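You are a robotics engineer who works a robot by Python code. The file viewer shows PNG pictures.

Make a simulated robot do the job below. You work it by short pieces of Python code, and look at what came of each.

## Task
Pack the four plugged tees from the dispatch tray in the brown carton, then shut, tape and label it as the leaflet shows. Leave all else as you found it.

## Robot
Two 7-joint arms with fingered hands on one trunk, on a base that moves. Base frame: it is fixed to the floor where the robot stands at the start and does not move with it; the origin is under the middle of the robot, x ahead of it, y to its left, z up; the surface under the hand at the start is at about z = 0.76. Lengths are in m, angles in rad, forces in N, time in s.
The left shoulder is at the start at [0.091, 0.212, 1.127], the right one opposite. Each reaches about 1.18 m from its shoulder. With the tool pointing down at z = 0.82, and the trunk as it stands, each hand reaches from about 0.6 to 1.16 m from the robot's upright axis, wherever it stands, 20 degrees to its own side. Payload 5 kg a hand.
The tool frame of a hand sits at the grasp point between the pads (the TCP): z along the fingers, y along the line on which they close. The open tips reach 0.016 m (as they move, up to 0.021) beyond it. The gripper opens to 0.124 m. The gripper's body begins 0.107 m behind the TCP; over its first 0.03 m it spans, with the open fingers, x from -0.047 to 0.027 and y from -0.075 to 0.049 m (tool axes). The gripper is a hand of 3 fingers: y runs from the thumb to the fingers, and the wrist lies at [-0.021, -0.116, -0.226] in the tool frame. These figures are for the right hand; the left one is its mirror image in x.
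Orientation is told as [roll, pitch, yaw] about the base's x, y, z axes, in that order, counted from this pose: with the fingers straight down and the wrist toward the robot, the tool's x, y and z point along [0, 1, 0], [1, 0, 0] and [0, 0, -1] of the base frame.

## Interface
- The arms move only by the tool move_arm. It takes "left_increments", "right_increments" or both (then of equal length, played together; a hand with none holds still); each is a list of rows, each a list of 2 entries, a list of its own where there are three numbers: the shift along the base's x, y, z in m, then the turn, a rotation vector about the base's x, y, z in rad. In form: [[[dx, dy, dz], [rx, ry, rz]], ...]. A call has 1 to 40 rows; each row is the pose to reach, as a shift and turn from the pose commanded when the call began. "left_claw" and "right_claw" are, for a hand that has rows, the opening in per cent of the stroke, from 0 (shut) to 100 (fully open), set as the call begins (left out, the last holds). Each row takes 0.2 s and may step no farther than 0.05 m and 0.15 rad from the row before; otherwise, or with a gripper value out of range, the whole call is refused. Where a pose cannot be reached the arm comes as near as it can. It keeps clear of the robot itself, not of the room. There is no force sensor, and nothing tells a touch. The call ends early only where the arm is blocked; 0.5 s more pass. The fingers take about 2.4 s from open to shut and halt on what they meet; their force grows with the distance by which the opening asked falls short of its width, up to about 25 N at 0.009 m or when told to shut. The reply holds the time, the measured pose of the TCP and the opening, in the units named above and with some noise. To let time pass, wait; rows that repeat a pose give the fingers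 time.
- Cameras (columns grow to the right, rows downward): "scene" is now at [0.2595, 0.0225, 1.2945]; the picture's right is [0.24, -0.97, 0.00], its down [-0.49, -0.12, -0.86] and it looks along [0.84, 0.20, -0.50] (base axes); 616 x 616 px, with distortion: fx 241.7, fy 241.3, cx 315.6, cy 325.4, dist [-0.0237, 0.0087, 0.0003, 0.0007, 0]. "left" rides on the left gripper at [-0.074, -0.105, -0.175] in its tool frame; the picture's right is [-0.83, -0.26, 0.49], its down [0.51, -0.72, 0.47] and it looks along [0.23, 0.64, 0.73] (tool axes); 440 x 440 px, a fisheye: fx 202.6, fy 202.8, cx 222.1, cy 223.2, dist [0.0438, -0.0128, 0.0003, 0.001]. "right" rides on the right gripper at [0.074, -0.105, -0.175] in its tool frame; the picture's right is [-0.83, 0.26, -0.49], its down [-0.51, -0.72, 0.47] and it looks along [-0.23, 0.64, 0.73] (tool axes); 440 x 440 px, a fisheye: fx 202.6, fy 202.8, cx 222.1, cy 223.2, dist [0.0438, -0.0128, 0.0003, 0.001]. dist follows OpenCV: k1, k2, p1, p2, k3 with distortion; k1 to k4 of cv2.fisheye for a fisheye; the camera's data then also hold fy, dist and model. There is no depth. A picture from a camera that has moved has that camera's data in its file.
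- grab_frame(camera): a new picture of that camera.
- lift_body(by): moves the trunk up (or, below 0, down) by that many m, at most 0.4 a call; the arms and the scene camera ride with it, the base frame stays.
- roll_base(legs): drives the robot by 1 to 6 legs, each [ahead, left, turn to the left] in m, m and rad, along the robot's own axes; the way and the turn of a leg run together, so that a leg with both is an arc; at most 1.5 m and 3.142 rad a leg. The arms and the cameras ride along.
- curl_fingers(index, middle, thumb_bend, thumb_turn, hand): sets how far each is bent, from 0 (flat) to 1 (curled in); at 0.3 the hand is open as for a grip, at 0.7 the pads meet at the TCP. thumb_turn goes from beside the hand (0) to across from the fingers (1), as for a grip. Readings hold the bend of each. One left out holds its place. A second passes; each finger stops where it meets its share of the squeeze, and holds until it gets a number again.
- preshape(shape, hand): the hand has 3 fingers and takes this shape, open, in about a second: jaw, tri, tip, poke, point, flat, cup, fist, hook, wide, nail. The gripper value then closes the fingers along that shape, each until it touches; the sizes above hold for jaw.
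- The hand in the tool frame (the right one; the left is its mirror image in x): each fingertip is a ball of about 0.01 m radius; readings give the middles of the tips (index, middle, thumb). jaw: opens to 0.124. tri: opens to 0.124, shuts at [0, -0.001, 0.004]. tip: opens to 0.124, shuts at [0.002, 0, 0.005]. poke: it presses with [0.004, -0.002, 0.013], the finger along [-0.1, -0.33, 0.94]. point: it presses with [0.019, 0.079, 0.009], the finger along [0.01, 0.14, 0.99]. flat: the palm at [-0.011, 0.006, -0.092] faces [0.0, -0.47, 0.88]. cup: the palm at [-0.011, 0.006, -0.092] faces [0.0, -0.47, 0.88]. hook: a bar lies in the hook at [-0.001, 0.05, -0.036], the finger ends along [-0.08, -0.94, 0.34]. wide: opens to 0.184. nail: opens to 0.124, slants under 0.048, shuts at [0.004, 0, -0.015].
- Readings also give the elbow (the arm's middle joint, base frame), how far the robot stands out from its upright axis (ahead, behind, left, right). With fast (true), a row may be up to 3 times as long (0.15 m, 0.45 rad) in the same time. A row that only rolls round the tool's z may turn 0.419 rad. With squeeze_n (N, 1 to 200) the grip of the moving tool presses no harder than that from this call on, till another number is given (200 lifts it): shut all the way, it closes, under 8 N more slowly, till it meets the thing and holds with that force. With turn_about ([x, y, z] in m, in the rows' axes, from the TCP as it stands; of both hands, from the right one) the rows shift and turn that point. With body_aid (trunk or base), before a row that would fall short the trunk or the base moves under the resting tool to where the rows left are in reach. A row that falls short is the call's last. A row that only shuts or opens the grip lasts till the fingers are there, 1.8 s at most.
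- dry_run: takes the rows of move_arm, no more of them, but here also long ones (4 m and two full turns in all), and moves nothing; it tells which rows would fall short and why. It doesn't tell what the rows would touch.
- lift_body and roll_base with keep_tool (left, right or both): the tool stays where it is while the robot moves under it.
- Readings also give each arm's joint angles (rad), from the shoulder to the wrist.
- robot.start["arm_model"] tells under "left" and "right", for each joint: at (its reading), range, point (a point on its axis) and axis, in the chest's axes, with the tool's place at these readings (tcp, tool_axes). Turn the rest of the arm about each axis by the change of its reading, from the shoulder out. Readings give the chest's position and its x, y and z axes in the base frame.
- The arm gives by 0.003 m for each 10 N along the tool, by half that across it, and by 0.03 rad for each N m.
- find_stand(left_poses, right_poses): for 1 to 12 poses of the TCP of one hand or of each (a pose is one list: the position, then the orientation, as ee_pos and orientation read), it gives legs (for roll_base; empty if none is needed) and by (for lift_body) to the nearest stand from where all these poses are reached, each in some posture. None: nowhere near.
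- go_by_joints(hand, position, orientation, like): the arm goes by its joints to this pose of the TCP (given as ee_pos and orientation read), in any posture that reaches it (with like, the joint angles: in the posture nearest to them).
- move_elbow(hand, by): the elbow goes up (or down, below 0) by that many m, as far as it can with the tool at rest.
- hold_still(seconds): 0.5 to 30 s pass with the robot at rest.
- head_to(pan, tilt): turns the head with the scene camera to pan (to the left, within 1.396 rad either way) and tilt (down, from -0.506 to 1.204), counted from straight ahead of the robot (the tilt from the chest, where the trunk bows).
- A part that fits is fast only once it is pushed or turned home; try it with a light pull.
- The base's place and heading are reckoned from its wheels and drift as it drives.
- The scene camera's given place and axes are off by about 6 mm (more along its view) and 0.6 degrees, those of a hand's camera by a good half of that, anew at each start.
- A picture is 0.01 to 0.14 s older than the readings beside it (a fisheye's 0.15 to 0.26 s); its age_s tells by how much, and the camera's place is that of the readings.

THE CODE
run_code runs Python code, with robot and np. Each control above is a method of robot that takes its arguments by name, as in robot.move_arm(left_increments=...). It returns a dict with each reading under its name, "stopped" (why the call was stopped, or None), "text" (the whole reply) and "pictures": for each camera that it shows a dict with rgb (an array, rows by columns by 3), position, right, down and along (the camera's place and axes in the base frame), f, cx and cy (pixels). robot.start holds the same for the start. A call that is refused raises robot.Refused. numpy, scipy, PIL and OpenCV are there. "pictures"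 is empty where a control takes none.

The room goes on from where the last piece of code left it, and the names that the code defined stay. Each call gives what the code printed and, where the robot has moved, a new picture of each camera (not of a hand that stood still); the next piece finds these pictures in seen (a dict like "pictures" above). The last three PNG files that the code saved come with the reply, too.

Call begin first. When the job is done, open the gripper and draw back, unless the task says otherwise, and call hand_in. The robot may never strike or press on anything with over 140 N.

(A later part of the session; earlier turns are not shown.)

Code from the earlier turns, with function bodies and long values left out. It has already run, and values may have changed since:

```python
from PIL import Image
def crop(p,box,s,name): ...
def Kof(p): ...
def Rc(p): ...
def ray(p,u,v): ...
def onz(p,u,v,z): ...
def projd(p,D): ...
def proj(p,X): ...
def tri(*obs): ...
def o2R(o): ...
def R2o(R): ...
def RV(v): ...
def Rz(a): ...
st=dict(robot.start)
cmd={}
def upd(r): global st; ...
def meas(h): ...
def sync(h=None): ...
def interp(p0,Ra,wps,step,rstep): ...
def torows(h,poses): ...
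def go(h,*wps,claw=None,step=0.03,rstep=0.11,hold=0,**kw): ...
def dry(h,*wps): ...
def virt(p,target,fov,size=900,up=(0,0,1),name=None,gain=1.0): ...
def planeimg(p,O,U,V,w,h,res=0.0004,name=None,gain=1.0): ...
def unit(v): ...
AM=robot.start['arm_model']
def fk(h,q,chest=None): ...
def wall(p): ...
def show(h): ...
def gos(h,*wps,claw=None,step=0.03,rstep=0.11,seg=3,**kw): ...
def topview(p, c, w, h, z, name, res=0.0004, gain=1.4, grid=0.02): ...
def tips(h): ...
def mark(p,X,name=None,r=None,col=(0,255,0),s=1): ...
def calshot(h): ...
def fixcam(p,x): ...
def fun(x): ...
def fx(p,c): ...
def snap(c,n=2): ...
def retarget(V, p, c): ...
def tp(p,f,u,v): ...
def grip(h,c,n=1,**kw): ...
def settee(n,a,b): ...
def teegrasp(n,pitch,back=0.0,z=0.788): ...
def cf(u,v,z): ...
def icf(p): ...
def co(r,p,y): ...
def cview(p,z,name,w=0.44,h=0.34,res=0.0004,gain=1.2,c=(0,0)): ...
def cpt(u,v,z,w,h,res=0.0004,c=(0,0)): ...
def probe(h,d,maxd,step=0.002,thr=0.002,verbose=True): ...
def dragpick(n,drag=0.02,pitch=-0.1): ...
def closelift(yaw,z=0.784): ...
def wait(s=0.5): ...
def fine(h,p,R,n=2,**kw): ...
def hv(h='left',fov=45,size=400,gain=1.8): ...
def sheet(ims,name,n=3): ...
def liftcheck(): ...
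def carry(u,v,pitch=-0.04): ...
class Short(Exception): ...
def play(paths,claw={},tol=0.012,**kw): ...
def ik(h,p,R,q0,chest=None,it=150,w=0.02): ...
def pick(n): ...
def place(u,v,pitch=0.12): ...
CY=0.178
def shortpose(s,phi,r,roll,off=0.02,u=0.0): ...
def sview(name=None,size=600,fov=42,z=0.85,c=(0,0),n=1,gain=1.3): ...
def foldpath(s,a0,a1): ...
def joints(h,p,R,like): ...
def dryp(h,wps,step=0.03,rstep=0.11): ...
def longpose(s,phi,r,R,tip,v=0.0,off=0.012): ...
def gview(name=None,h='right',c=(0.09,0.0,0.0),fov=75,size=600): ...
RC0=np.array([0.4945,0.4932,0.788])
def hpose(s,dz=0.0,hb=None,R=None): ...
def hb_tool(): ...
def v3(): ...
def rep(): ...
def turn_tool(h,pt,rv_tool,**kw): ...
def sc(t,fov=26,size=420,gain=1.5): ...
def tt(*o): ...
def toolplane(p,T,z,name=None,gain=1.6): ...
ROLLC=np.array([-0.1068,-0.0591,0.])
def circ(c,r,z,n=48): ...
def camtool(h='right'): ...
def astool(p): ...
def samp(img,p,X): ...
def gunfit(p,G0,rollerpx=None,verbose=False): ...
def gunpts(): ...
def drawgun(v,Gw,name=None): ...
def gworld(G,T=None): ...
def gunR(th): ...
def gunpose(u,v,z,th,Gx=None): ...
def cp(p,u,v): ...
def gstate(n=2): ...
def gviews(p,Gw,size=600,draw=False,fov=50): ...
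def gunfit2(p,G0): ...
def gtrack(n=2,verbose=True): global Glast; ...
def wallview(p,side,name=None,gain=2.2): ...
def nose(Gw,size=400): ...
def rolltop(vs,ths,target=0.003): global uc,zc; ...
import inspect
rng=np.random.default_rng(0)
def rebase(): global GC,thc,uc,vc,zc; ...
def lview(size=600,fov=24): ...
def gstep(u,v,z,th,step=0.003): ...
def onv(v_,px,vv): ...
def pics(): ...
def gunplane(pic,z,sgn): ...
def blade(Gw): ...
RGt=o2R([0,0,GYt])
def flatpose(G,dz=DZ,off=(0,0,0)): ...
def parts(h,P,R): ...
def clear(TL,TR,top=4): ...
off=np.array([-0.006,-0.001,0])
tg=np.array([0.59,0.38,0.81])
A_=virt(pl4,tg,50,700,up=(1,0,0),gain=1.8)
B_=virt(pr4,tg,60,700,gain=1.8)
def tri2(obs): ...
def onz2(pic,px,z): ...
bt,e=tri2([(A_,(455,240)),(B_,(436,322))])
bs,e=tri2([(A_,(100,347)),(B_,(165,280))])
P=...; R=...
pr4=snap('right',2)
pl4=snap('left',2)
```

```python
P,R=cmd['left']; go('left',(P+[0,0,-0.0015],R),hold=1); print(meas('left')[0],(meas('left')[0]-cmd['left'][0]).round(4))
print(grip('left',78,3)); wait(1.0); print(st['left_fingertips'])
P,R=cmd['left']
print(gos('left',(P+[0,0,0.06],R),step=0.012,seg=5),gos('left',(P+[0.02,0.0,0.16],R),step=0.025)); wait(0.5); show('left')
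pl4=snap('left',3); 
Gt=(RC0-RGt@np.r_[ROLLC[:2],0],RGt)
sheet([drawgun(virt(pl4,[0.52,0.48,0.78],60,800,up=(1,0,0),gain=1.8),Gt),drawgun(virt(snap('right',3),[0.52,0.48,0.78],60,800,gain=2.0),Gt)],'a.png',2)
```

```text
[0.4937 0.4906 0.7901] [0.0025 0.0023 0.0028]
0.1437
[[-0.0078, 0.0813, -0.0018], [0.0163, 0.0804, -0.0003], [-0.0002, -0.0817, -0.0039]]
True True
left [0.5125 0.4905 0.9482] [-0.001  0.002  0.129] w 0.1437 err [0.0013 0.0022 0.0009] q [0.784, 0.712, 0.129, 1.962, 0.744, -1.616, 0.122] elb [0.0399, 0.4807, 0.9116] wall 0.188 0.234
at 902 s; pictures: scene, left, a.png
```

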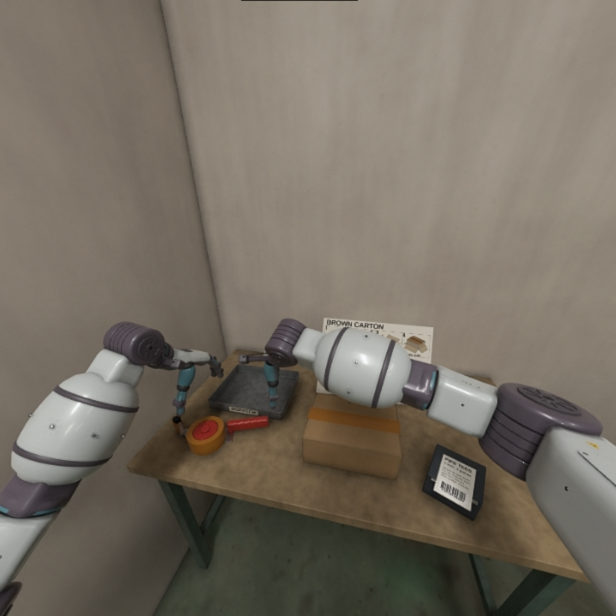

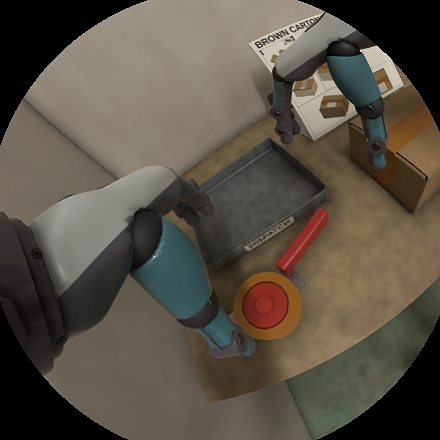

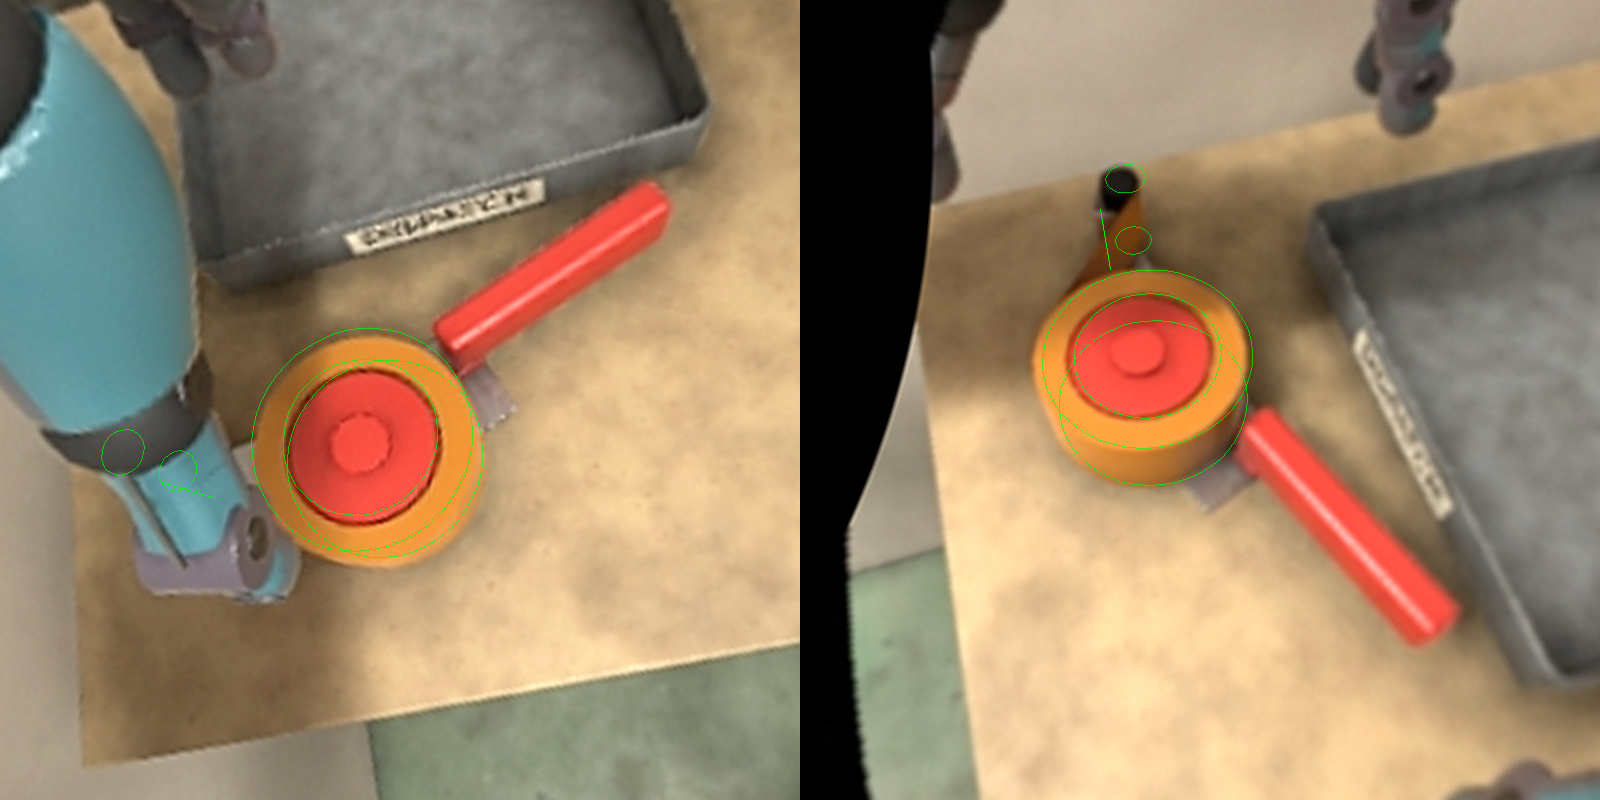

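```python
upd(robot.preshape(shape='jaw',hand='left')); upd(robot.preshape(shape='jaw',hand='right'))
go('right',(np.array([0.62,0.22,1.02]),o2R([0,0,0.45])),(np.array([0.60,-0.05,1.02]),o2R([0,0,0.1])),(np.array([0.57,-0.22,0.98]),o2R([0,0,-0.2])),step=0.04,claw=60)
gos('left',(np.array([0.62,0.47,1.0]),o2R([0,0,0.25])),claw=40)
wait(0.5); show('right'); show('left')
LB1=snap('right',4)
lc=cf(-0.10,-0.26,0.835)
sheet([virt(LB1,lc,50,900,up=(1,0,0),gain=1.5)['rgb'],virt(snap('scene',4),lc,20,900,gain=1.5)['rgb']],'a.png',2)
```

```text
right [ 0.5698 -0.2217  0.9815] [ 0.002 -0.008 -0.2  ] w 0.074 err [-0.0002 -0.0017  0.0015] q [1.737, 1.126, -1.326, 2.332, 0.803, -1.62, 1.527] elb [0.3255, -0.6435, 1.1797] 
left [0.6218 0.4709 0.9991] [-0.001  0.001  0.252] w 0.0496 err [ 0.0018  0.0009 -0.0009] q [1.101, 0.628, -0.089, 1.768, 0.586, -1.674, 0.243] elb [0.1536, 0.4592, 0.9531] wall 0.225 0.286
at 910 s; pictures: scene, right, left, a.png
```

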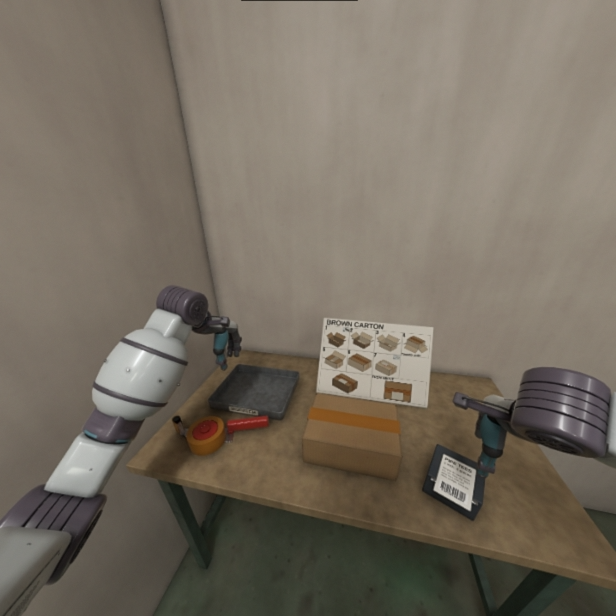

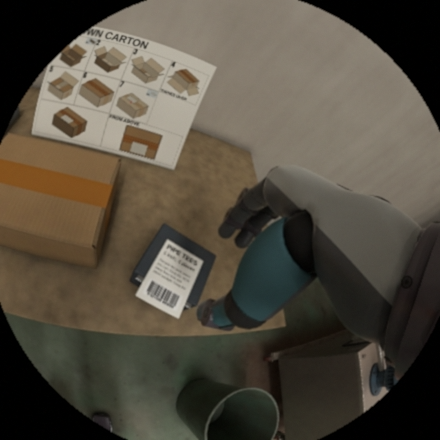

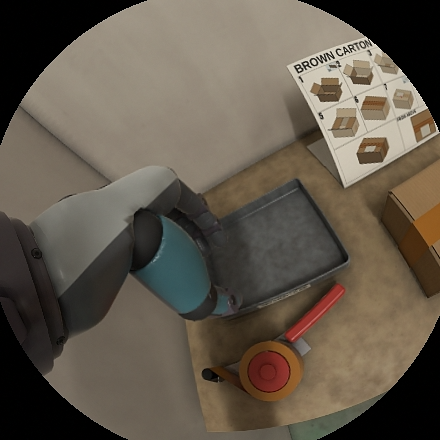

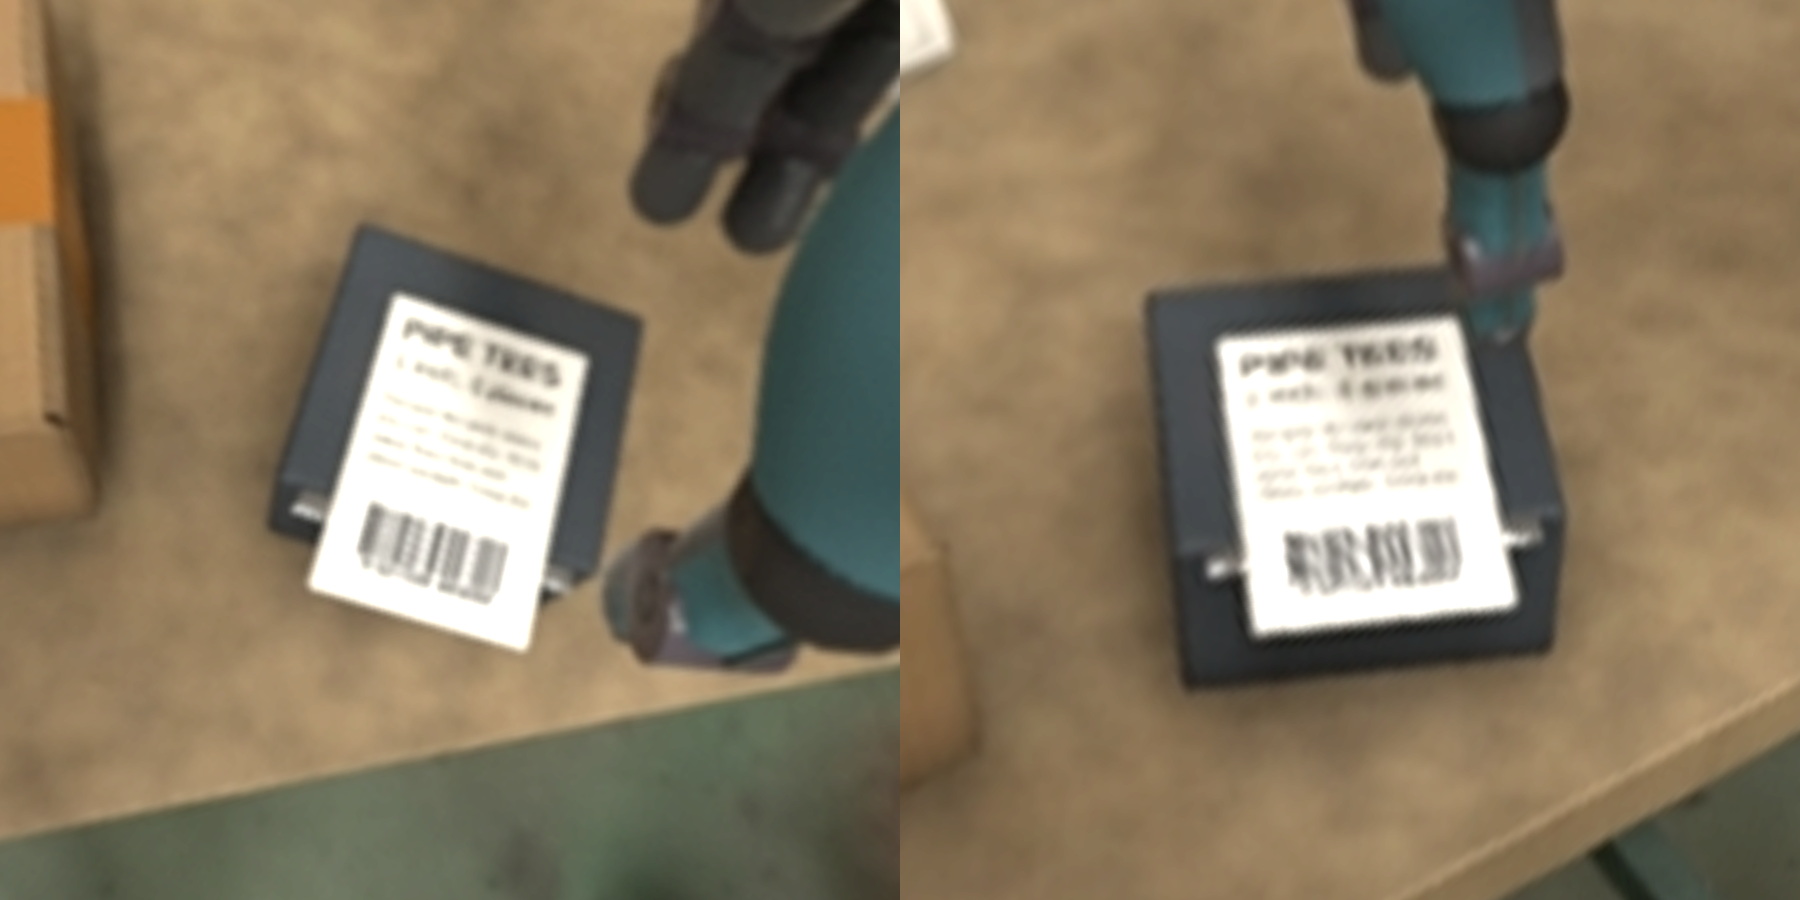

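```python
upd(robot.head_to(pan=-0.9,tilt=0.5)); s=snap('scene',2); Image.fromarray(s['rgb']).save('a.png')
upd(robot.head_to(pan=0.0,tilt=0.5))
def Rh(yaw,pitch,thumb_up):
    z=np.array([np.cos(yaw)*np.cos(pitch),np.sin(yaw)*np.cos(pitch),-np.sin(pitch)])
    up=unit(np.array([0,0,1.])-z*z[2]); y=-up if thumb_up else up
    return np.stack([np.cross(y,z),y,z],1)
def bestik(h,P,R,n=25):
    lim=np.array(AM[h]['range']); out=[]
    for i in range(n):
        q,e,pts=ik(h,P,R,rng.uniform(lim[:,0]*0.7+lim[:,1]*0.3,lim[:,0]*0.3+lim[:,1]*0.7)*[1,1,1,1,2,2,2],it=80)
        if e<0.002: out.append((round(np.min(np.minimum(q-lim[:,0],lim[:,1]-q)),2),q.round(2),pts[3].round(2),pts[6].round(2)))
    out.sort(key=lambda r:-r[0]); return out
for name,P,yaw,pit in [('pickNL',cf(-0.138,-0.217,0.837),-1.02,0),('pickNL',cf(-0.138,-0.217,0.837),-0.6,0),('pickIn',cf(-0.15,-0.24,0.837),-0.235,0),('pickNR',cf(-0.157,-0.265,0.837),0.55,0),('pickNR',cf(-0.157,-0.265,0.837),1.0,0),
     ('placeR',cf(-0.07,-0.043,0.89),0.96,0.3),('placeR',cf(-0.07,-0.043,0.89),1.38,0.3),('placeL',cf(-0.07,0.043,0.89),-0.15,0.3)]:
    for tu in (True,False):
        o=bestik('right',P,Rh(yaw,pit,tu),12); print(name,yaw,'thumb up' if tu else 'thumb down',len(o),o[0] if o else None)
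```

```text
pickNL -1.02 thumb up 7 (np.float64(0.21), array([ 0.58, -0.2 , -0.34,  1.87,  2.03,  1.79,  1.14]), array([ 0.09, -0.16,  0.78]), array([ 0.48, -0.  ,  0.92]))
pickNL -1.02 thumb down 9 (np.float64(0.32), array([ 0.46, -0.08, -0.36,  1.53, -2.3 , -1.58,  1.59]), array([ 0.04, -0.22,  0.77]), array([ 0.44, -0.02,  0.75]))
pickNL -0.6 thumb up 9 (np.float64(0.2), array([ 0.39, -0.2 , -0.3 ,  2.09,  2.19,  1.45,  0.81]), array([ 0.  , -0.17,  0.78]), array([ 0.42, -0.05,  0.92]))
pickNL -0.6 thumb down 10 (np.float64(0.51), array([ 0.44,  0.28, -0.64,  1.72, -2.02, -1.49,  1.69]), array([ 0.06, -0.38,  0.78]), array([ 0.39, -0.08,  0.75]))
pickIn -0.235 thumb up 11 (np.float64(0.23), array([ 0.74,  0.71, -0.92,  2.28, -0.28, -1.68, -1.77]), array([ 0.2 , -0.54,  0.88]), array([ 0.38, -0.13,  0.92]))
pickIn -0.235 thumb down 8 (np.float64(0.66), array([ 0.32,  0.47, -0.6 ,  1.85,  1.12,  1.26, -1.16]), array([ 0.03, -0.48,  0.81]), array([ 0.37, -0.17,  0.75]))
pickNR 0.55 thumb up 12 (np.float64(0.19), array([ 0.14,  0.52, -0.  ,  2.33, -2.62,  0.97, -0.  ]), array([-0.03, -0.53,  0.84]), array([ 0.38, -0.29,  0.92]))
pickNR 0.55 thumb down 12 (np.float64(0.71), array([ 0.22,  0.73, -0.39,  1.8 ,  0.65,  0.95, -0.12]), array([ 0.02, -0.59,  0.88]), array([ 0.4 , -0.33,  0.75]))
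pickNR 1.0 thumb up 12 (np.float64(0.34), array([ 0.29,  0.21,  0.33,  2.17, -2.12,  1.46, -0.84]), array([-0.  , -0.39,  0.78]), array([ 0.43, -0.36,  0.92]))
pickNR 1.0 thumb down 10 (np.float64(0.88), array([ 0.41,  0.87, -0.53,  1.63,  0.4 ,  1.12,  0.41]), array([ 0.1 , -0.62,  0.92]), array([ 0.47, -0.38,  0.75]))
placeR 0.96 thumb up 10 (np.float64(0.36), array([ 1.03,  0.67, -0.79,  2.15, -2.37,  1.34,  0.25]), array([ 0.3 , -0.51,  0.93]), array([ 0.49, -0.09,  1.02]))
placeR 0.96 thumb down 12 (np.float64(0.62), array([ 0.43,  0.22, -0.16,  1.89,  2.05, -0.54, -1.67]), array([ 0.06, -0.37,  0.77]), array([ 0.5 , -0.16,  0.86]))
placeR 1.38 thumb up 8 (np.float64(0.5), array([ 1.55,  0.9 , -1.37,  2.01, -1.84,  0.91, -0.14]), array([ 0.37, -0.57,  1.1 ]), array([ 0.54, -0.13,  1.02]))
placeR 1.38 thumb down 11 (np.float64(0.85), array([ 0.97,  0.78, -0.95,  1.67,  0.1 ,  0.7 ,  0.81]), array([ 0.27, -0.55,  0.94]), array([ 0.58, -0.18,  0.86]))
placeL -0.15 thumb up 8 (np.float64(0.07), array([ 1.4 ,  0.24, -1.3 ,  1.91,  0.35, -1.94, -1.52]), array([ 0.42, -0.28,  0.97]), array([0.43, 0.14, 1.02]))
placeL -0.15 thumb down 10 (np.float64(0.58), array([ 0.75,  0.18, -1.04,  1.79,  1.6 ,  1.36, -1.71]), array([ 0.18, -0.3 ,  0.79]), array([0.38, 0.11, 0.86]))
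at 913 s; pictures: scene, a.png
```

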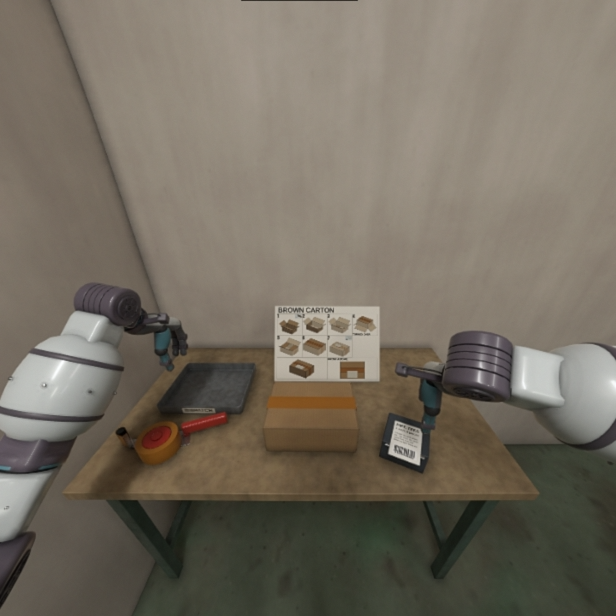

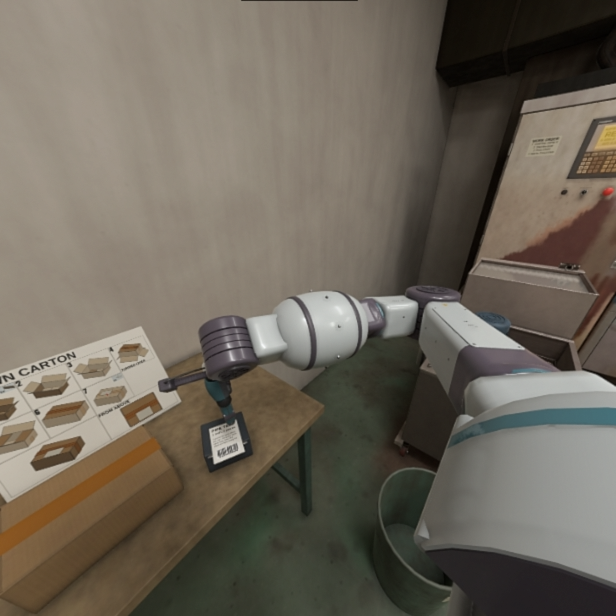

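```python
print('tank wheel',onz2(s,(402,448),0.02))
grip('right',100,1)
go('right',(np.array([0.62,-0.30,0.92]),o2R([0,0,0.2])),step=0.03); wait(0.5); show('right')
LB2=snap('right',4)
go('right',(np.array([0.60,-0.30,0.96]),o2R([0,0,0.2])),(np.array([0.50,-0.27,0.90]),o2R([0,-0.25,-0.1])),step=0.03); wait(0.5); show('right')
LB3=snap('right',4)
VL=[virt(x,lc,f,900,up=(1,0,0.5),gain=1.3) for x,f in ((LB2,50),(LB3,50))]
print(LB2['position'],LB3['position'])
sheet([x['rgb'] for x in VL],'a.png',2)
```

```text
tank wheel [ 0.475  -1.1441  0.02  ]
right [ 0.6195 -0.3008  0.9232] [ 0.001 -0.004  0.197] w 0.1183 err [-0.0005 -0.0008  0.0032] q [1.63, 1.33, -1.342, 2.162, 0.873, -1.065, 0.97] elb [0.2439, -0.6981, 1.1922] 
['right hand out of reach, approached as far as the arm can: row 7 (row 7: joint 4 at its end (1 is at the shoulder); short by 0.02 m and 0.07 rad)']
OFF [('right', array([ 0.0166, -0.0054,  0.0107]), np.float64(0.062))]
right [ 0.5166 -0.2754  0.9107] [-0.003 -0.214 -0.049] w 0.1183 err [0. 0. 0.] q [1.501, 1.358, -1.435, 2.508, 0.318, -1.353, 1.562] elb [0.2241, -0.7037, 1.179] 
Traceback (most recent call last):
  File "code138", line 5, in <module>
    go('right',(np.array([0.60,-0.30,0.96]),o2R([0,0,0.2])),(np.array([0.50,-0.27,0.90]),o2R([0,-0.25,-0.1])),step=0.03); wait(0.5); show('right')
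    ~~^^^^^^^^^^^^^^^^^^^^^^^^^^^^^^^^^^^^^^^^^^^^^^^^^^^^^^^^^^^^^^^^^^^^^^^^^^^^^^^^^^^^^^^^^^^^^^^^^^^^^^^^^^^^^^^^^^
  File "code3", line 54, in go
    return play({h:ps},{h:claw},**kw)
  File "code41", line 25, in play
    raise Short()
Short
at 923 s; pictures: scene, right
```

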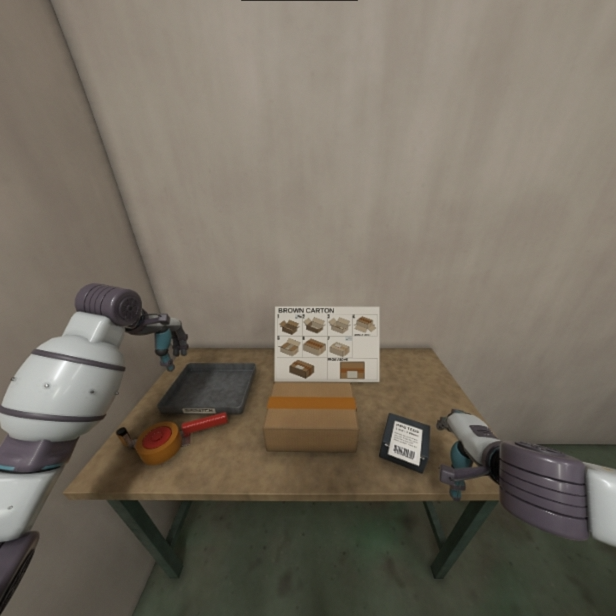

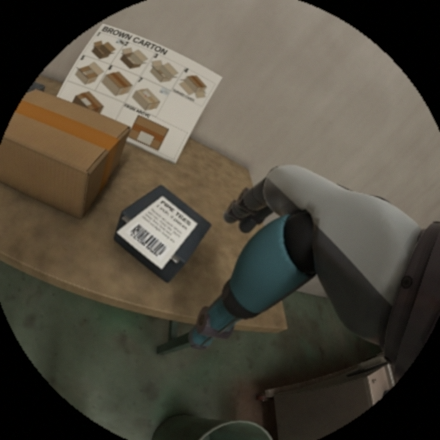

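```python
wait(0.5); LB3=snap('right',4)
VL=[virt(x,lc,f,900,up=(1,0,0.5),gain=1.3) for x,f in ((LB2,50),(LB3,44))]
print(LB2['position'],LB3['position'])
sheet([x['rgb'] for x in VL],'a.png',2)
```

```text
[ 0.5057 -0.2493  1.0953] [ 0.3855 -0.1951  1.0572]
at 927 s; pictures: scene, a.png
```

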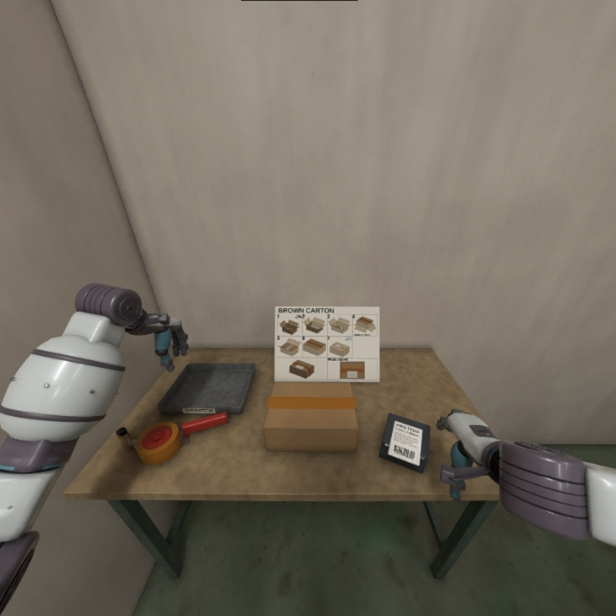

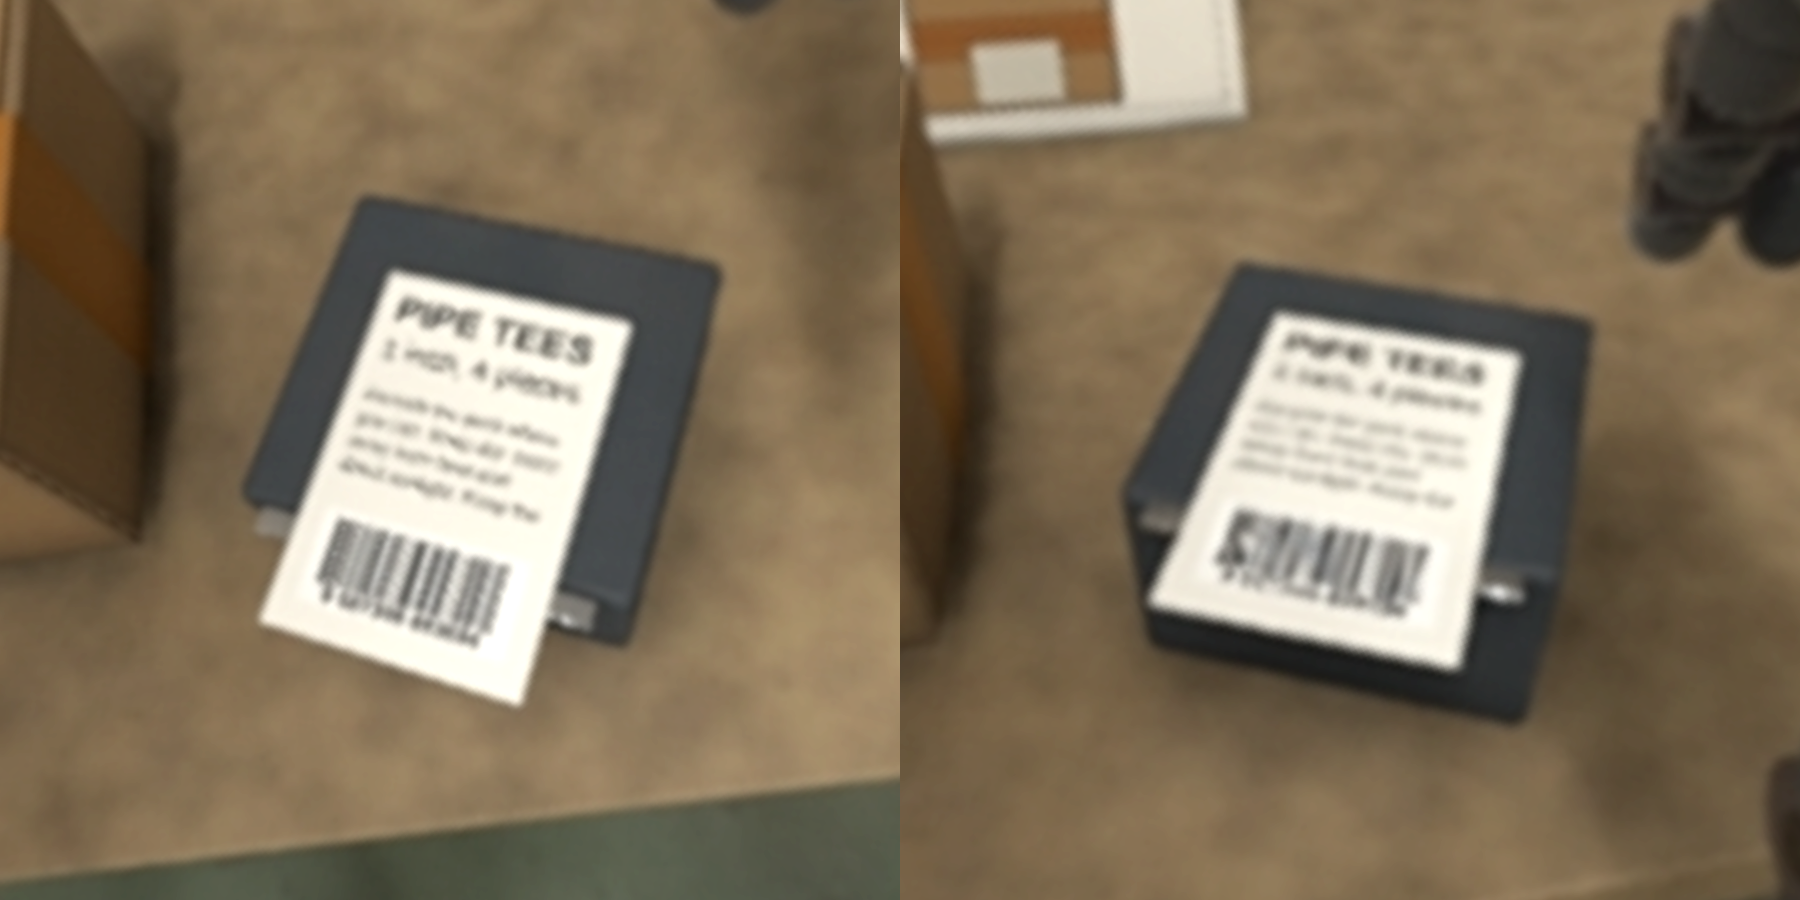

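```python
V1_=virt(LB1,lc,50,900,up=(1,0,0))
obs={'FL':[(392,270),(377,313),(394,295)],'FR':[(632,322),(621,353),(589,357)],'NL':[(259,622),(247,603),(308,587)],'NR':[(521,704),(561,669),(527,649)]}
LC={}
for k,o in obs.items():
    X,e=tri2(list(zip(VL+[V1_],o))); LC[k]=X; print(k,X.round(4),icf(X).round(4),e)
for k,o in {'barL':[(255,530),(242,527)],'barR':[(592,628),(622,602)],'blkNL':[(245,497),(224,495)],'blkFL':[(362,196),(340,261)]}.items():
    X,e=tri2(list(zip(VL,o))); LC[k]=X; print(k,X.round(4),icf(X).round(4),e)
Ld=unit(LC['FL']+LC['FR']-LC['NL']-LC['NR']); LN=(LC['NL']+LC['NR'])/2; LY=np.arctan2(Ld[1],Ld[0])
print(Ld,LY,LN,'len',np.linalg.norm((LC['FL']+LC['FR'])/2-LN),'wid',np.linalg.norm(LC['FL']-LC['FR']),np.linalg.norm(LC['NL']-LC['NR']),'to bar',((LC['barL']+LC['barR'])/2-LN)@Ld,'to block',(LC['blkNL']-LN)@Ld)
Ppick=LN+0.009*Ld
def runpath(h,q,wps,start=None,every=3,pr=True):
    lim=np.array(AM[h]['range']); P0,R0=start if start else wps[0]; worst=9; we=0
    for i,(P,R) in enumerate(interp(P0,R0,wps,0.04,0.14)):
        q,e,pts=ik(h,P,R,q,it=40); m=np.min(np.minimum(q-lim[:,0],lim[:,1]-q)); worst=min(worst,m); we=max(we,e)
        if pr and i%every==0: print('  ',P.round(2),q.round(2),'e %.3f'%e,'elb',pts[3].round(2),'wall %.2f'%wall(pts[3]))
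    if pr: print('  end',q.round(2),'elb',pts[3].round(2),'worst margin %.2f err %.3f'%(worst,we))
    return q,worst,we
for h,yaw,vv in (('left',CY-np.pi/2,0.04),('right',CY+np.pi/2,-0.04)):
    o=bestik(h,Ppick,Rh(LY,0.05,True),25); seen_=[]
    for r in o:
        if any(np.abs(r[1][4:]-s_[4:]).max()<0.8 for s_ in seen_): continue
        seen_.append(r[1]); print(h,r)
        runpath(h,r[1],[(Ppick,Rh(LY,0.05,True)),(Ppick-0.03*Ld+[0,0,0.12],Rh(LY,0.2,True)),(cf(-0.045,vv,0.96),Rh(yaw,0.38,True)),(cf(-0.045,vv,0.90),Rh(yaw,0.38,True))],every=5)
```

```text
FL [ 0.6598 -0.181   0.8362] [-0.0379 -0.2486  0.8362] [np.float64(0.0006), np.float64(0.0005), np.float64(0.0005)]
FR [ 0.6409 -0.2556  0.8376] [-0.0698 -0.3187  0.8376] [np.float64(0.0008), np.float64(0.0009), np.float64(0.0014)]
NL [ 0.5479 -0.1539  0.8368] [-0.1433 -0.2021  0.8368] [np.float64(0.0005), np.float64(0.001), np.float64(0.0013)]
NR [ 0.5301 -0.2284  0.8362] [-0.1741 -0.2723  0.8362] [np.float64(0.001), np.float64(0.001), np.float64(0.0014)]
barL [ 0.5751 -0.1475  0.8325] [-0.1154 -0.2007  0.8325] [np.float64(0.001), np.float64(0.001)]
barR [ 0.5515 -0.2454  0.8319] [-0.156  -0.2929  0.8319] [np.float64(0.0002), np.float64(0.0002)]
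blkNL [ 0.5853 -0.1423  0.833 ] [-0.1044 -0.1973  0.833 ] [np.float64(0.0002), np.float64(0.0002)]
blkFL [ 0.6896 -0.1673  0.8337] [-0.0062 -0.2404  0.8337] [np.float64(0.0004), np.float64(0.0004)]
[ 0.9715 -0.237   0.0036] -0.23926924326864796 [ 0.539  -0.1911  0.8365] len 0.11465224127479438 wid 0.07704444517138061 0.07663771058840177 to bar 0.024864567377391154 to block 0.03340322814311863
left (np.float64(0.52), array([ 1.18,  0.22, -1.45,  1.99, -0.05, -1.44, -1.98]), array([0.25, 0.27, 0.89]), array([ 0.37, -0.17,  0.93]))
   [ 0.55 -0.19  0.84] [ 1.18  0.22 -1.45  1.99 -0.04 -1.44 -1.98] e 0.000 elb [0.25 0.27 0.89] wall 0.43
   [ 0.53 -0.15  0.96] [ 1.35  0.28 -1.29  2.21  0.4  -1.66 -2.13] e 0.000 elb [0.3  0.3  0.96] wall 0.41
   [0.57 0.01 0.96] [ 1.77  0.81 -1.51  2.11  1.26 -0.96 -3.  ] e 0.005 elb [0.23 0.52 1.15] wall 0.18
   [0.6 0.1 0.9] [ 1.46  0.86 -1.16  1.83  1.57 -1.21 -3.  ] e 0.267 elb [0.18 0.53 1.07] wall 0.16
  end [ 1.46  0.86 -1.16  1.83  1.57 -1.21 -3.  ] elb [0.18 0.53 1.07] worst margin 0.00 err 0.267
left (np.float64(0.22), array([ 2.15, -0.14, -2.34,  1.99,  0.39, -1.23, -0.85]), array([0.43, 0.14, 1.28]), array([ 0.37, -0.17,  0.93]))
   [ 0.55 -0.19  0.84] [ 2.13 -0.11 -2.32  1.99  0.38 -1.24 -0.89] e 0.000 elb [0.43 0.15 1.27] wall 0.59
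   [ 0.53 -0.15  0.96] [ 2.3   0.15 -2.11  2.21  0.68 -1.1  -1.26] e 0.000 elb [0.4  0.26 1.36] wall 0.47
   [0.57 0.01 0.96] [ 2.65  0.4  -2.57  2.11  1.09 -0.11 -2.35] e 0.034 elb [0.3  0.38 1.48] wall 0.33
   [0.6 0.1 0.9] [ 2.4   0.66 -2.44  1.79 -0.74  0.54 -1.13] e 0.000 elb [0.27 0.48 1.36] wall 0.23
  end [ 2.4   0.66 -2.44  1.79 -0.74  0.54 -1.13] elb [0.27 0.48 1.36] worst margin 0.00 err 0.134
left (np.float64(0.08), array([ 0.3 , -0.32, -0.65,  1.99,  2.71,  1.15,  0.04]), array([-0.06, -0.04,  0.8 ]), array([ 0.37, -0.17,  0.93]))
   [ 0.55 -0.19  0.84] [ 0.32 -0.31 -0.67  1.99  2.71  1.16  0.06] e 0.000 elb [-0.06 -0.03  0.8 ] wall 0.67
   [ 0.53 -0.15  0.96] [ 0.51 -0.36 -0.63  2.21  2.85  1.72 -0.13] e 0.000 elb [ 0.03 -0.04  0.81] wall 0.69
   [0.57 0.01 0.96] [ 0.88 -0.4   0.21  2.16  2.86  2.01 -1.37] e 0.226 elb [0.19 0.   0.85] wall 0.68
   [0.6 0.1 0.9] [ 1.38 -0.4   0.96  1.98  2.27  2.01 -2.41] e 0.379 elb [0.34 0.05 0.99] wall 0.66
  end [ 1.38 -0.4   0.96  1.98  2.27  2.01 -2.41] elb [0.34 0.05 0.99] worst margin 0.00 err 0.412
right (np.float64(0.23), array([ 1.45,  0.85, -1.7 ,  2.28,  0.08, -1.74, -1.22]), array([ 0.36, -0.55,  1.05]), array([ 0.38, -0.13,  0.93]))
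   [ 0.55 -0.19  0.84] [ 1.45  0.85 -1.69  2.28  0.08 -1.74 -1.22] e 0.000 elb [ 0.36 -0.55  1.05] wall 1.26
   [ 0.53 -0.17  0.96] [ 1.62  0.9  -1.52  2.49  0.49 -1.8  -1.38] e 0.000 elb [ 0.38 -0.57  1.11] wall 1.28
   [ 0.56 -0.1   0.96] [ 1.73  1.04 -1.57  2.43  0.66 -1.23 -2.02] e 0.000 elb [ 0.35 -0.62  1.16] wall 1.32
   [ 0.59 -0.03  0.96] [ 1.89  1.01 -1.65  2.16  1.26 -0.87 -2.98] e 0.000 elb [ 0.37 -0.6   1.2 ] wall 1.31
   [0.62 0.02 0.93] [ 1.54  0.82 -1.2   1.85  1.57 -1.22 -3.  ] e 0.243 elb [ 0.39 -0.54  1.09] wall 1.25
  end [ 1.53  0.82 -1.25  1.83  1.56 -1.16 -3.  ] elb [ 0.39 -0.54  1.09] worst margin 0.00 err 0.250
right (np.float64(0.23), array([ 0.44,  0.39, -0.51,  2.28, -0.41, -1.57, -2.2 ]), array([ 0.07, -0.43,  0.8 ]), array([ 0.38, -0.13,  0.93]))
   [ 0.55 -0.19  0.84] [ 0.44  0.39 -0.51  2.28 -0.41 -1.57 -2.19] e 0.000 elb [ 0.08 -0.43  0.8 ] wall 1.09
   [ 0.53 -0.17  0.96] [ 0.63  0.29 -0.42  2.49 -0.17 -1.99 -2.49] e 0.000 elb [ 0.15 -0.37  0.79] wall 1.05
   [ 0.56 -0.1   0.96] [ 0.76  0.56 -0.42  2.43  0.49 -1.71 -2.73] e 0.000 elb [ 0.22 -0.48  0.86] wall 1.17
   [ 0.59 -0.03  0.96] [ 1.58  1.   -1.28  2.16  1.22 -1.04 -3.  ] e 0.014 elb [ 0.35 -0.6   1.13] wall 1.31
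   [0.62 0.02 0.93] [ 1.54  0.82 -1.19  1.85  1.57 -1.22 -3.  ] e 0.243 elb [ 0.39 -0.54  1.09] wall 1.25
  end [ 1.53  0.82 -1.25  1.83  1.56 -1.16 -3.  ] elb [ 0.39 -0.54  1.09] worst margin 0.00 err 0.250
right (np.float64(0.23), array([ 0.26, -0.12, -0.18,  2.28,  2.59,  1.29,  0.43]), array([-0.05, -0.22,  0.77]), array([ 0.38, -0.13,  0.93]))
   [ 0.55 -0.19  0.84] [ 0.26 -0.11 -0.18  2.28  2.59  1.3   0.44] e 0.000 elb [-0.05 -0.23  0.77] wall 0.87
   [ 0.53 -0.17  0.96] [ 0.48 -0.19 -0.19  2.49  2.66  1.81  0.12] e 0.000 elb [ 0.05 -0.17  0.78] wall 0.83
   [ 0.56 -0.1   0.96] [ 0.62 -0.4   0.14  2.44  2.86  1.92 -0.73] e 0.071 elb [ 0.09 -0.08  0.81] wall 0.75
   [ 0.59 -0.03  0.96] [ 0.96 -0.4   0.41  2.21  2.86  2.01 -1.45] e 0.205 elb [ 0.23 -0.06  0.87] wall 0.75
   [0.62 0.02 0.93] [ 1.18 -0.4   0.58  1.88  2.72  2.01 -2.01] e 0.269 elb [ 0.31 -0.05  0.93] wall 0.76
  end [ 1.09 -0.4   0.51  1.83  2.86  2.01 -1.9 ] elb [ 0.28 -0.05  0.9 ] worst margin 0.00 err 0.279
right (np.float64(0.0), array([ 0.63,  0.61, -0.75,  2.28,  2.86,  1.67,  1.23]), array([ 0.16, -0.51,  0.85]), array([ 0.38, -0.13,  0.93]))
   [ 0.55 -0.19  0.84] [ 0.61  0.6  -0.73  2.28  2.85  1.66  1.2 ] e 0.000 elb [ 0.15 -0.5   0.84] wall 1.18
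   [ 0.53 -0.17  0.96] [ 0.57  0.13 -0.34  2.49  2.86  1.95  0.47] e 0.000 elb [ 0.12 -0.31  0.78] wall 0.98
   [ 0.56 -0.1   0.96] [ 0.62 -0.4   0.14  2.44  2.86  1.92 -0.73] e 0.071 elb [ 0.09 -0.08  0.81] wall 0.75
   [ 0.59 -0.03  0.96] [ 0.96 -0.4   0.41  2.21  2.86  2.01 -1.45] e 0.205 elb [ 0.23 -0.06  0.87] wall 0.75
   [0.62 0.02 0.93] [ 1.18 -0.4   0.58  1.88  2.72  2.01 -2.01] e 0.269 elb [ 0.31 -0.05  0.93] wall 0.76
  end [ 1.09 -0.4   0.51  1.83  2.86  2.01 -1.9 ] elb [ 0.28 -0.05  0.9 ] worst margin 0.00 err 0.279
at 927 s; pictures: none, as the robot has not moved
```

```python
wr=[(np.array([0.60,-0.36,0.95]),o2R([0,-0.2,0.3])),(np.array([0.66,-0.40,0.88]),o2R([0,-0.5,0.9]))]
runpath('right',np.array(st['right_joint angles']),wr,start=cmd['right'])
if dryp('right',wr): go('right',*wr,claw=10); wait(0.5)
show('right')
PIT=0.08
Rpick=Rh(LY,PIT,True); Ppre=Ppick-0.045*Ld+[0,0,0.09]
qpre,e,pts=ik('left',Ppre,Rpick,[1.7,0.1,-1.8,2.0,0.25,-1.4,-1.4]); print(qpre.round(2),e,pts[3].round(2))
def jsim(h,q0,q1,n=8):
    for t in np.linspace(0,1,n+1):
        P,R,pts,ax=fk(h,q0+(q1-q0)*t); print('  %.2f'%t,P.round(2),'z',R[:,2].round(2),'y',R[:,1].round(2),'elb',pts[3].round(2),'wall %.2f'%wall(pts[3]),'wr',pts[6].round(2))
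qmid,e,pts=ik('left',np.array([0.58,0.12,1.05]),o2R([0,0,-0.2]),st['left_joint angles']); print(qmid.round(2),e)
jsim('left',qmid,qpre)
runpath('left',qpre,[(Ppre,Rpick),(Ppick-0.04*Ld,Rpick),(Ppick,Rpick),(Ppick-0.03*Ld+[0,0,0.02],Rpick)],every=1)
Image.fromarray(virt(snap('right',3),LN,50,800,gain=1.5)['rgb']).save('a.png')
```

```text
[ 0.54 -0.3   0.92] [ 1.52  1.43 -1.42  2.46  0.39 -1.17  1.44] e 0.000 elb [ 0.2  -0.72  1.2 ] wall 1.40
   [ 0.6  -0.36  0.95] [ 1.59  1.56 -1.36  2.24  0.77 -0.74  0.92] e 0.000 elb [ 0.15 -0.74  1.23] wall 1.41
   [ 0.64 -0.38  0.91] [ 1.5   1.56 -1.42  1.99  1.57 -0.2  -0.15] e 0.000 elb [ 0.15 -0.74  1.23] wall 1.41
  end [ 1.26  1.49 -1.23  1.76  2.86 -0.39 -1.62] elb [ 0.17 -0.73  1.2 ] worst margin 0.00 err 0.000
right every row is in reach
right [ 0.6591 -0.3993  0.8787] [ 0.004 -0.501  0.897] w 0.0124 err [-0.0009  0.0007 -0.0013] q [1.288, 1.494, -1.244, 1.768, 2.866, -0.389, -1.611] elb [0.1711, -0.7303, 1.2014] 
[ 1.77  0.18 -1.82  2.2   0.34 -1.58 -1.46] 3.3492006525070427e-06 [0.39 0.28 1.11]
[ 1.23  0.34 -0.42  2.1   0.62 -1.92  0.38] 6.498888373318803e-06
  0.00 [0.58 0.12 1.05] z [ 0. -0. -1.] y [ 0.98 -0.2  -0.  ] elb [0.26 0.35 0.93] wall 0.36 wr [0.5  0.16 1.23]
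  0.12 [0.58 0.07 1.05] z [ 0.12  0.22 -0.97] y [ 0.88 -0.48 -0.  ] elb [0.28 0.34 0.95] wall 0.37 wr [0.5  0.09 1.23]
  0.25 [0.58 0.02 1.04] z [ 0.28  0.38 -0.88] y [ 0.7  -0.71 -0.08] elb [0.3  0.33 0.97] wall 0.39 wr [0.48 0.02 1.22]
  0.38 [ 0.58 -0.03  1.04] z [ 0.48  0.47 -0.74] y [ 0.48 -0.85 -0.23] elb [0.32 0.32 0.99] wall 0.40 wr [ 0.46 -0.04  1.2 ]
  0.50 [ 0.57 -0.07  1.03] z [ 0.67  0.48 -0.56] y [ 0.26 -0.87 -0.43] elb [0.34 0.31 1.01] wall 0.41 wr [ 0.44 -0.09  1.18]
  0.62 [ 0.56 -0.11  1.01] z [ 0.84  0.39 -0.38] y [ 0.07 -0.77 -0.64] elb [0.36 0.3  1.04] wall 0.42 wr [ 0.41 -0.13  1.15]
  0.75 [ 0.54 -0.14  0.99] z [ 0.95  0.22 -0.22] y [-0.06 -0.57 -0.82] elb [0.37 0.29 1.06] wall 0.43 wr [ 0.38 -0.15  1.11]
  0.88 [ 0.52 -0.17  0.96] z [ 0.99  0.   -0.12] y [-0.11 -0.29 -0.95] elb [0.38 0.28 1.08] wall 0.44 wr [ 0.35 -0.16  1.07]
  1.00 [ 0.5  -0.18  0.93] z [ 0.97 -0.24 -0.08] y [-0.08  0.02 -1.  ] elb [0.39 0.28 1.11] wall 0.45 wr [ 0.33 -0.16  1.02]
   [ 0.5  -0.18  0.93] [ 1.77  0.18 -1.82  2.2   0.34 -1.58 -1.47] e 0.000 elb [0.39 0.28 1.11] wall 0.45
   [ 0.51 -0.18  0.9 ] [ 1.74  0.18 -1.85  2.16  0.29 -1.55 -1.46] e 0.000 elb [0.39 0.28 1.09] wall 0.45
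   [ 0.51 -0.18  0.87] [ 1.7   0.18 -1.89  2.12  0.24 -1.52 -1.45] e 0.000 elb [0.38 0.28 1.07] wall 0.45
   [ 0.51 -0.18  0.84] [ 1.66  0.18 -1.91  2.08  0.19 -1.48 -1.45] e 0.000 elb [0.37 0.27 1.05] wall 0.45
   [ 0.55 -0.19  0.84] [ 1.68  0.17 -1.88  2.    0.22 -1.41 -1.48] e 0.000 elb [0.38 0.27 1.06] wall 0.46
   [ 0.52 -0.19  0.86] [ 1.68  0.18 -1.88  2.09  0.22 -1.49 -1.48] e 0.000 elb [0.38 0.28 1.06] wall 0.45
  end [ 1.68  0.18 -1.88  2.09  0.22 -1.49 -1.48] elb [0.38 0.28 1.06] worst margin 0.32 err 0.000
at 933 s; pictures: scene, right, a.png
```

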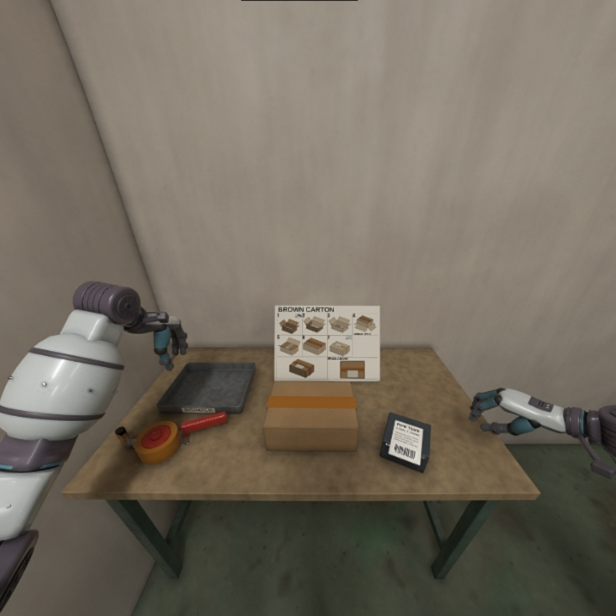

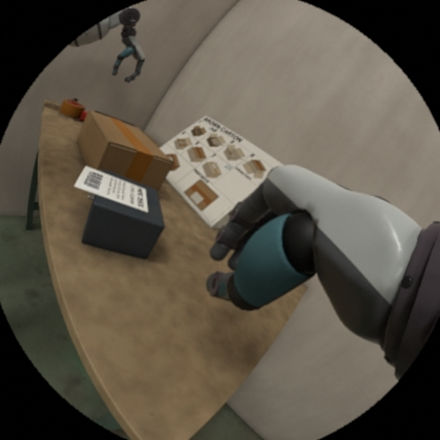

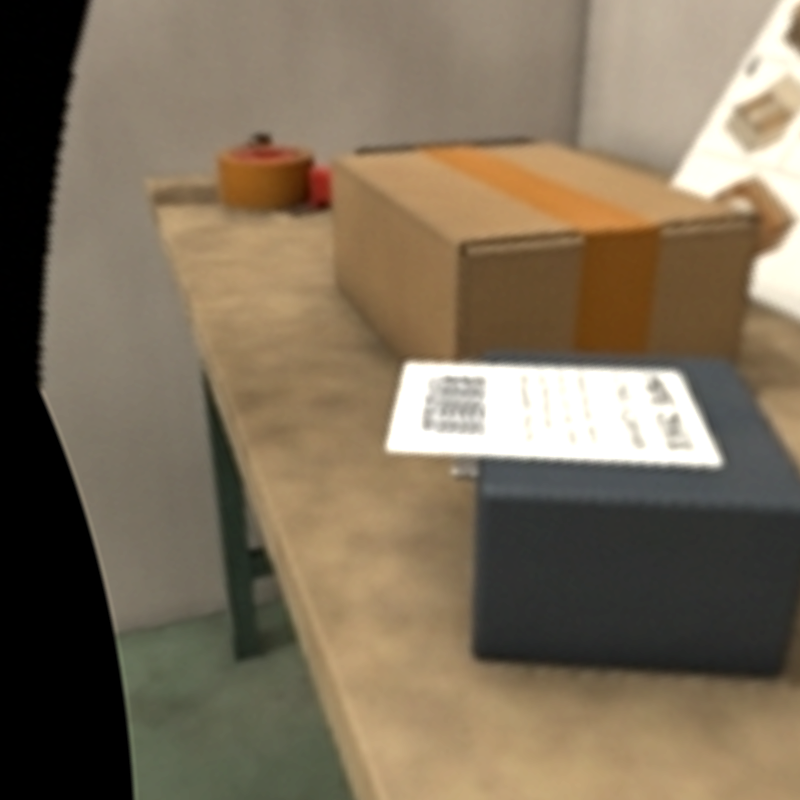

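```python
Ppick=LN+0.006*Ld
gos('left',(np.array([0.60,0.35,1.05]),o2R([0,0,0.1])),(np.array([0.58,0.12,1.05]),o2R([0,0,-0.2])),claw=24,seg=6); show('left')
jsim('left',np.array(st['left_joint angles']),qpre,4)
joints('left',Ppre,Rpick,qpre); cmd['left']=(Ppre,Rpick)
go('left',(Ppick-0.03*Ld,Rpick),step=0.015); fine('left',Ppick-0.03*Ld,Rpick); wait(0.5); show('left'); print(st['left_fingertips'],tips('left'))
def lab2(size=800):
    pr_=snap('right',3); pl_=snap('left',3); P=meas('left')[0]
    return [virt(pr_,P,50,size,gain=1.5),virt(pl_,P+0.03*meas('left')[1][:,2],70,size,gain=1.5)]
W=lab2(); sheet([x['rgb'] for x in W],'a.png',2)
```

```text
left [0.5794 0.1217 1.0518] [ 0.002 -0.001 -0.194] w 0.0314 err [-0.0006  0.0017  0.0018] q [1.312, 0.499, -0.579, 2.103, 0.749, -1.799, 0.534] elb [0.246, 0.4135, 0.9833] wall 0.292 0.575
  0.00 [0.58 0.12 1.05] z [ 0.  0. -1.] y [ 0.98 -0.19  0.  ] elb [0.25 0.41 0.98] wall 0.29 wr [0.5  0.16 1.23]
  0.25 [0.58 0.03 1.02] z [ 0.25  0.39 -0.89] y [ 0.71 -0.7  -0.1 ] elb [0.3  0.38 1.01] wall 0.33 wr [0.49 0.03 1.2 ]
  0.50 [ 0.57 -0.05  1.  ] z [ 0.64  0.49 -0.59] y [ 0.26 -0.86 -0.44] elb [0.34 0.34 1.04] wall 0.38 wr [ 0.44 -0.07  1.16]
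  0.75 [ 0.54 -0.12  0.98] z [ 0.94  0.24 -0.25] y [-0.07 -0.56 -0.82] elb [0.37 0.31 1.07] wall 0.41 wr [ 0.39 -0.14  1.1 ]
  1.00 [ 0.51 -0.18  0.93] z [ 0.97 -0.24 -0.07] y [-0.07  0.02 -1.  ] elb [0.39 0.28 1.11] wall 0.45 wr [ 0.33 -0.16  1.03]
left [ 0.5044 -0.1841  0.9281] [-0.009  1.49   2.894] w 0.0314 err [0. 0. 0.] q [1.761, 0.183, -1.815, 2.192, 0.337, -1.574, -1.473] elb [0.393, 0.2752, 1.1054] wall 0.452 0.857
left [ 0.5153 -0.1863  0.8365] [0.008 1.49  2.912] w 0.0314 err [-0.0006 -0.0011 -0.0005] q [1.667, 0.18, -1.913, 2.061, 0.201, -1.464, -1.447] elb [0.3757, 0.2694, 1.0599] wall 0.453 0.861
[[-0.0076, 0.0257, 0.0048], [0.0149, 0.0254, 0.0047], [-0.0003, -0.0254, 0.0032]] [[ 0.5197 -0.1796  0.8105]
 [ 0.5144 -0.2014  0.8108]
 [ 0.5205 -0.1872  0.8616]]
at 944 s; pictures: scene, left, a.png
```

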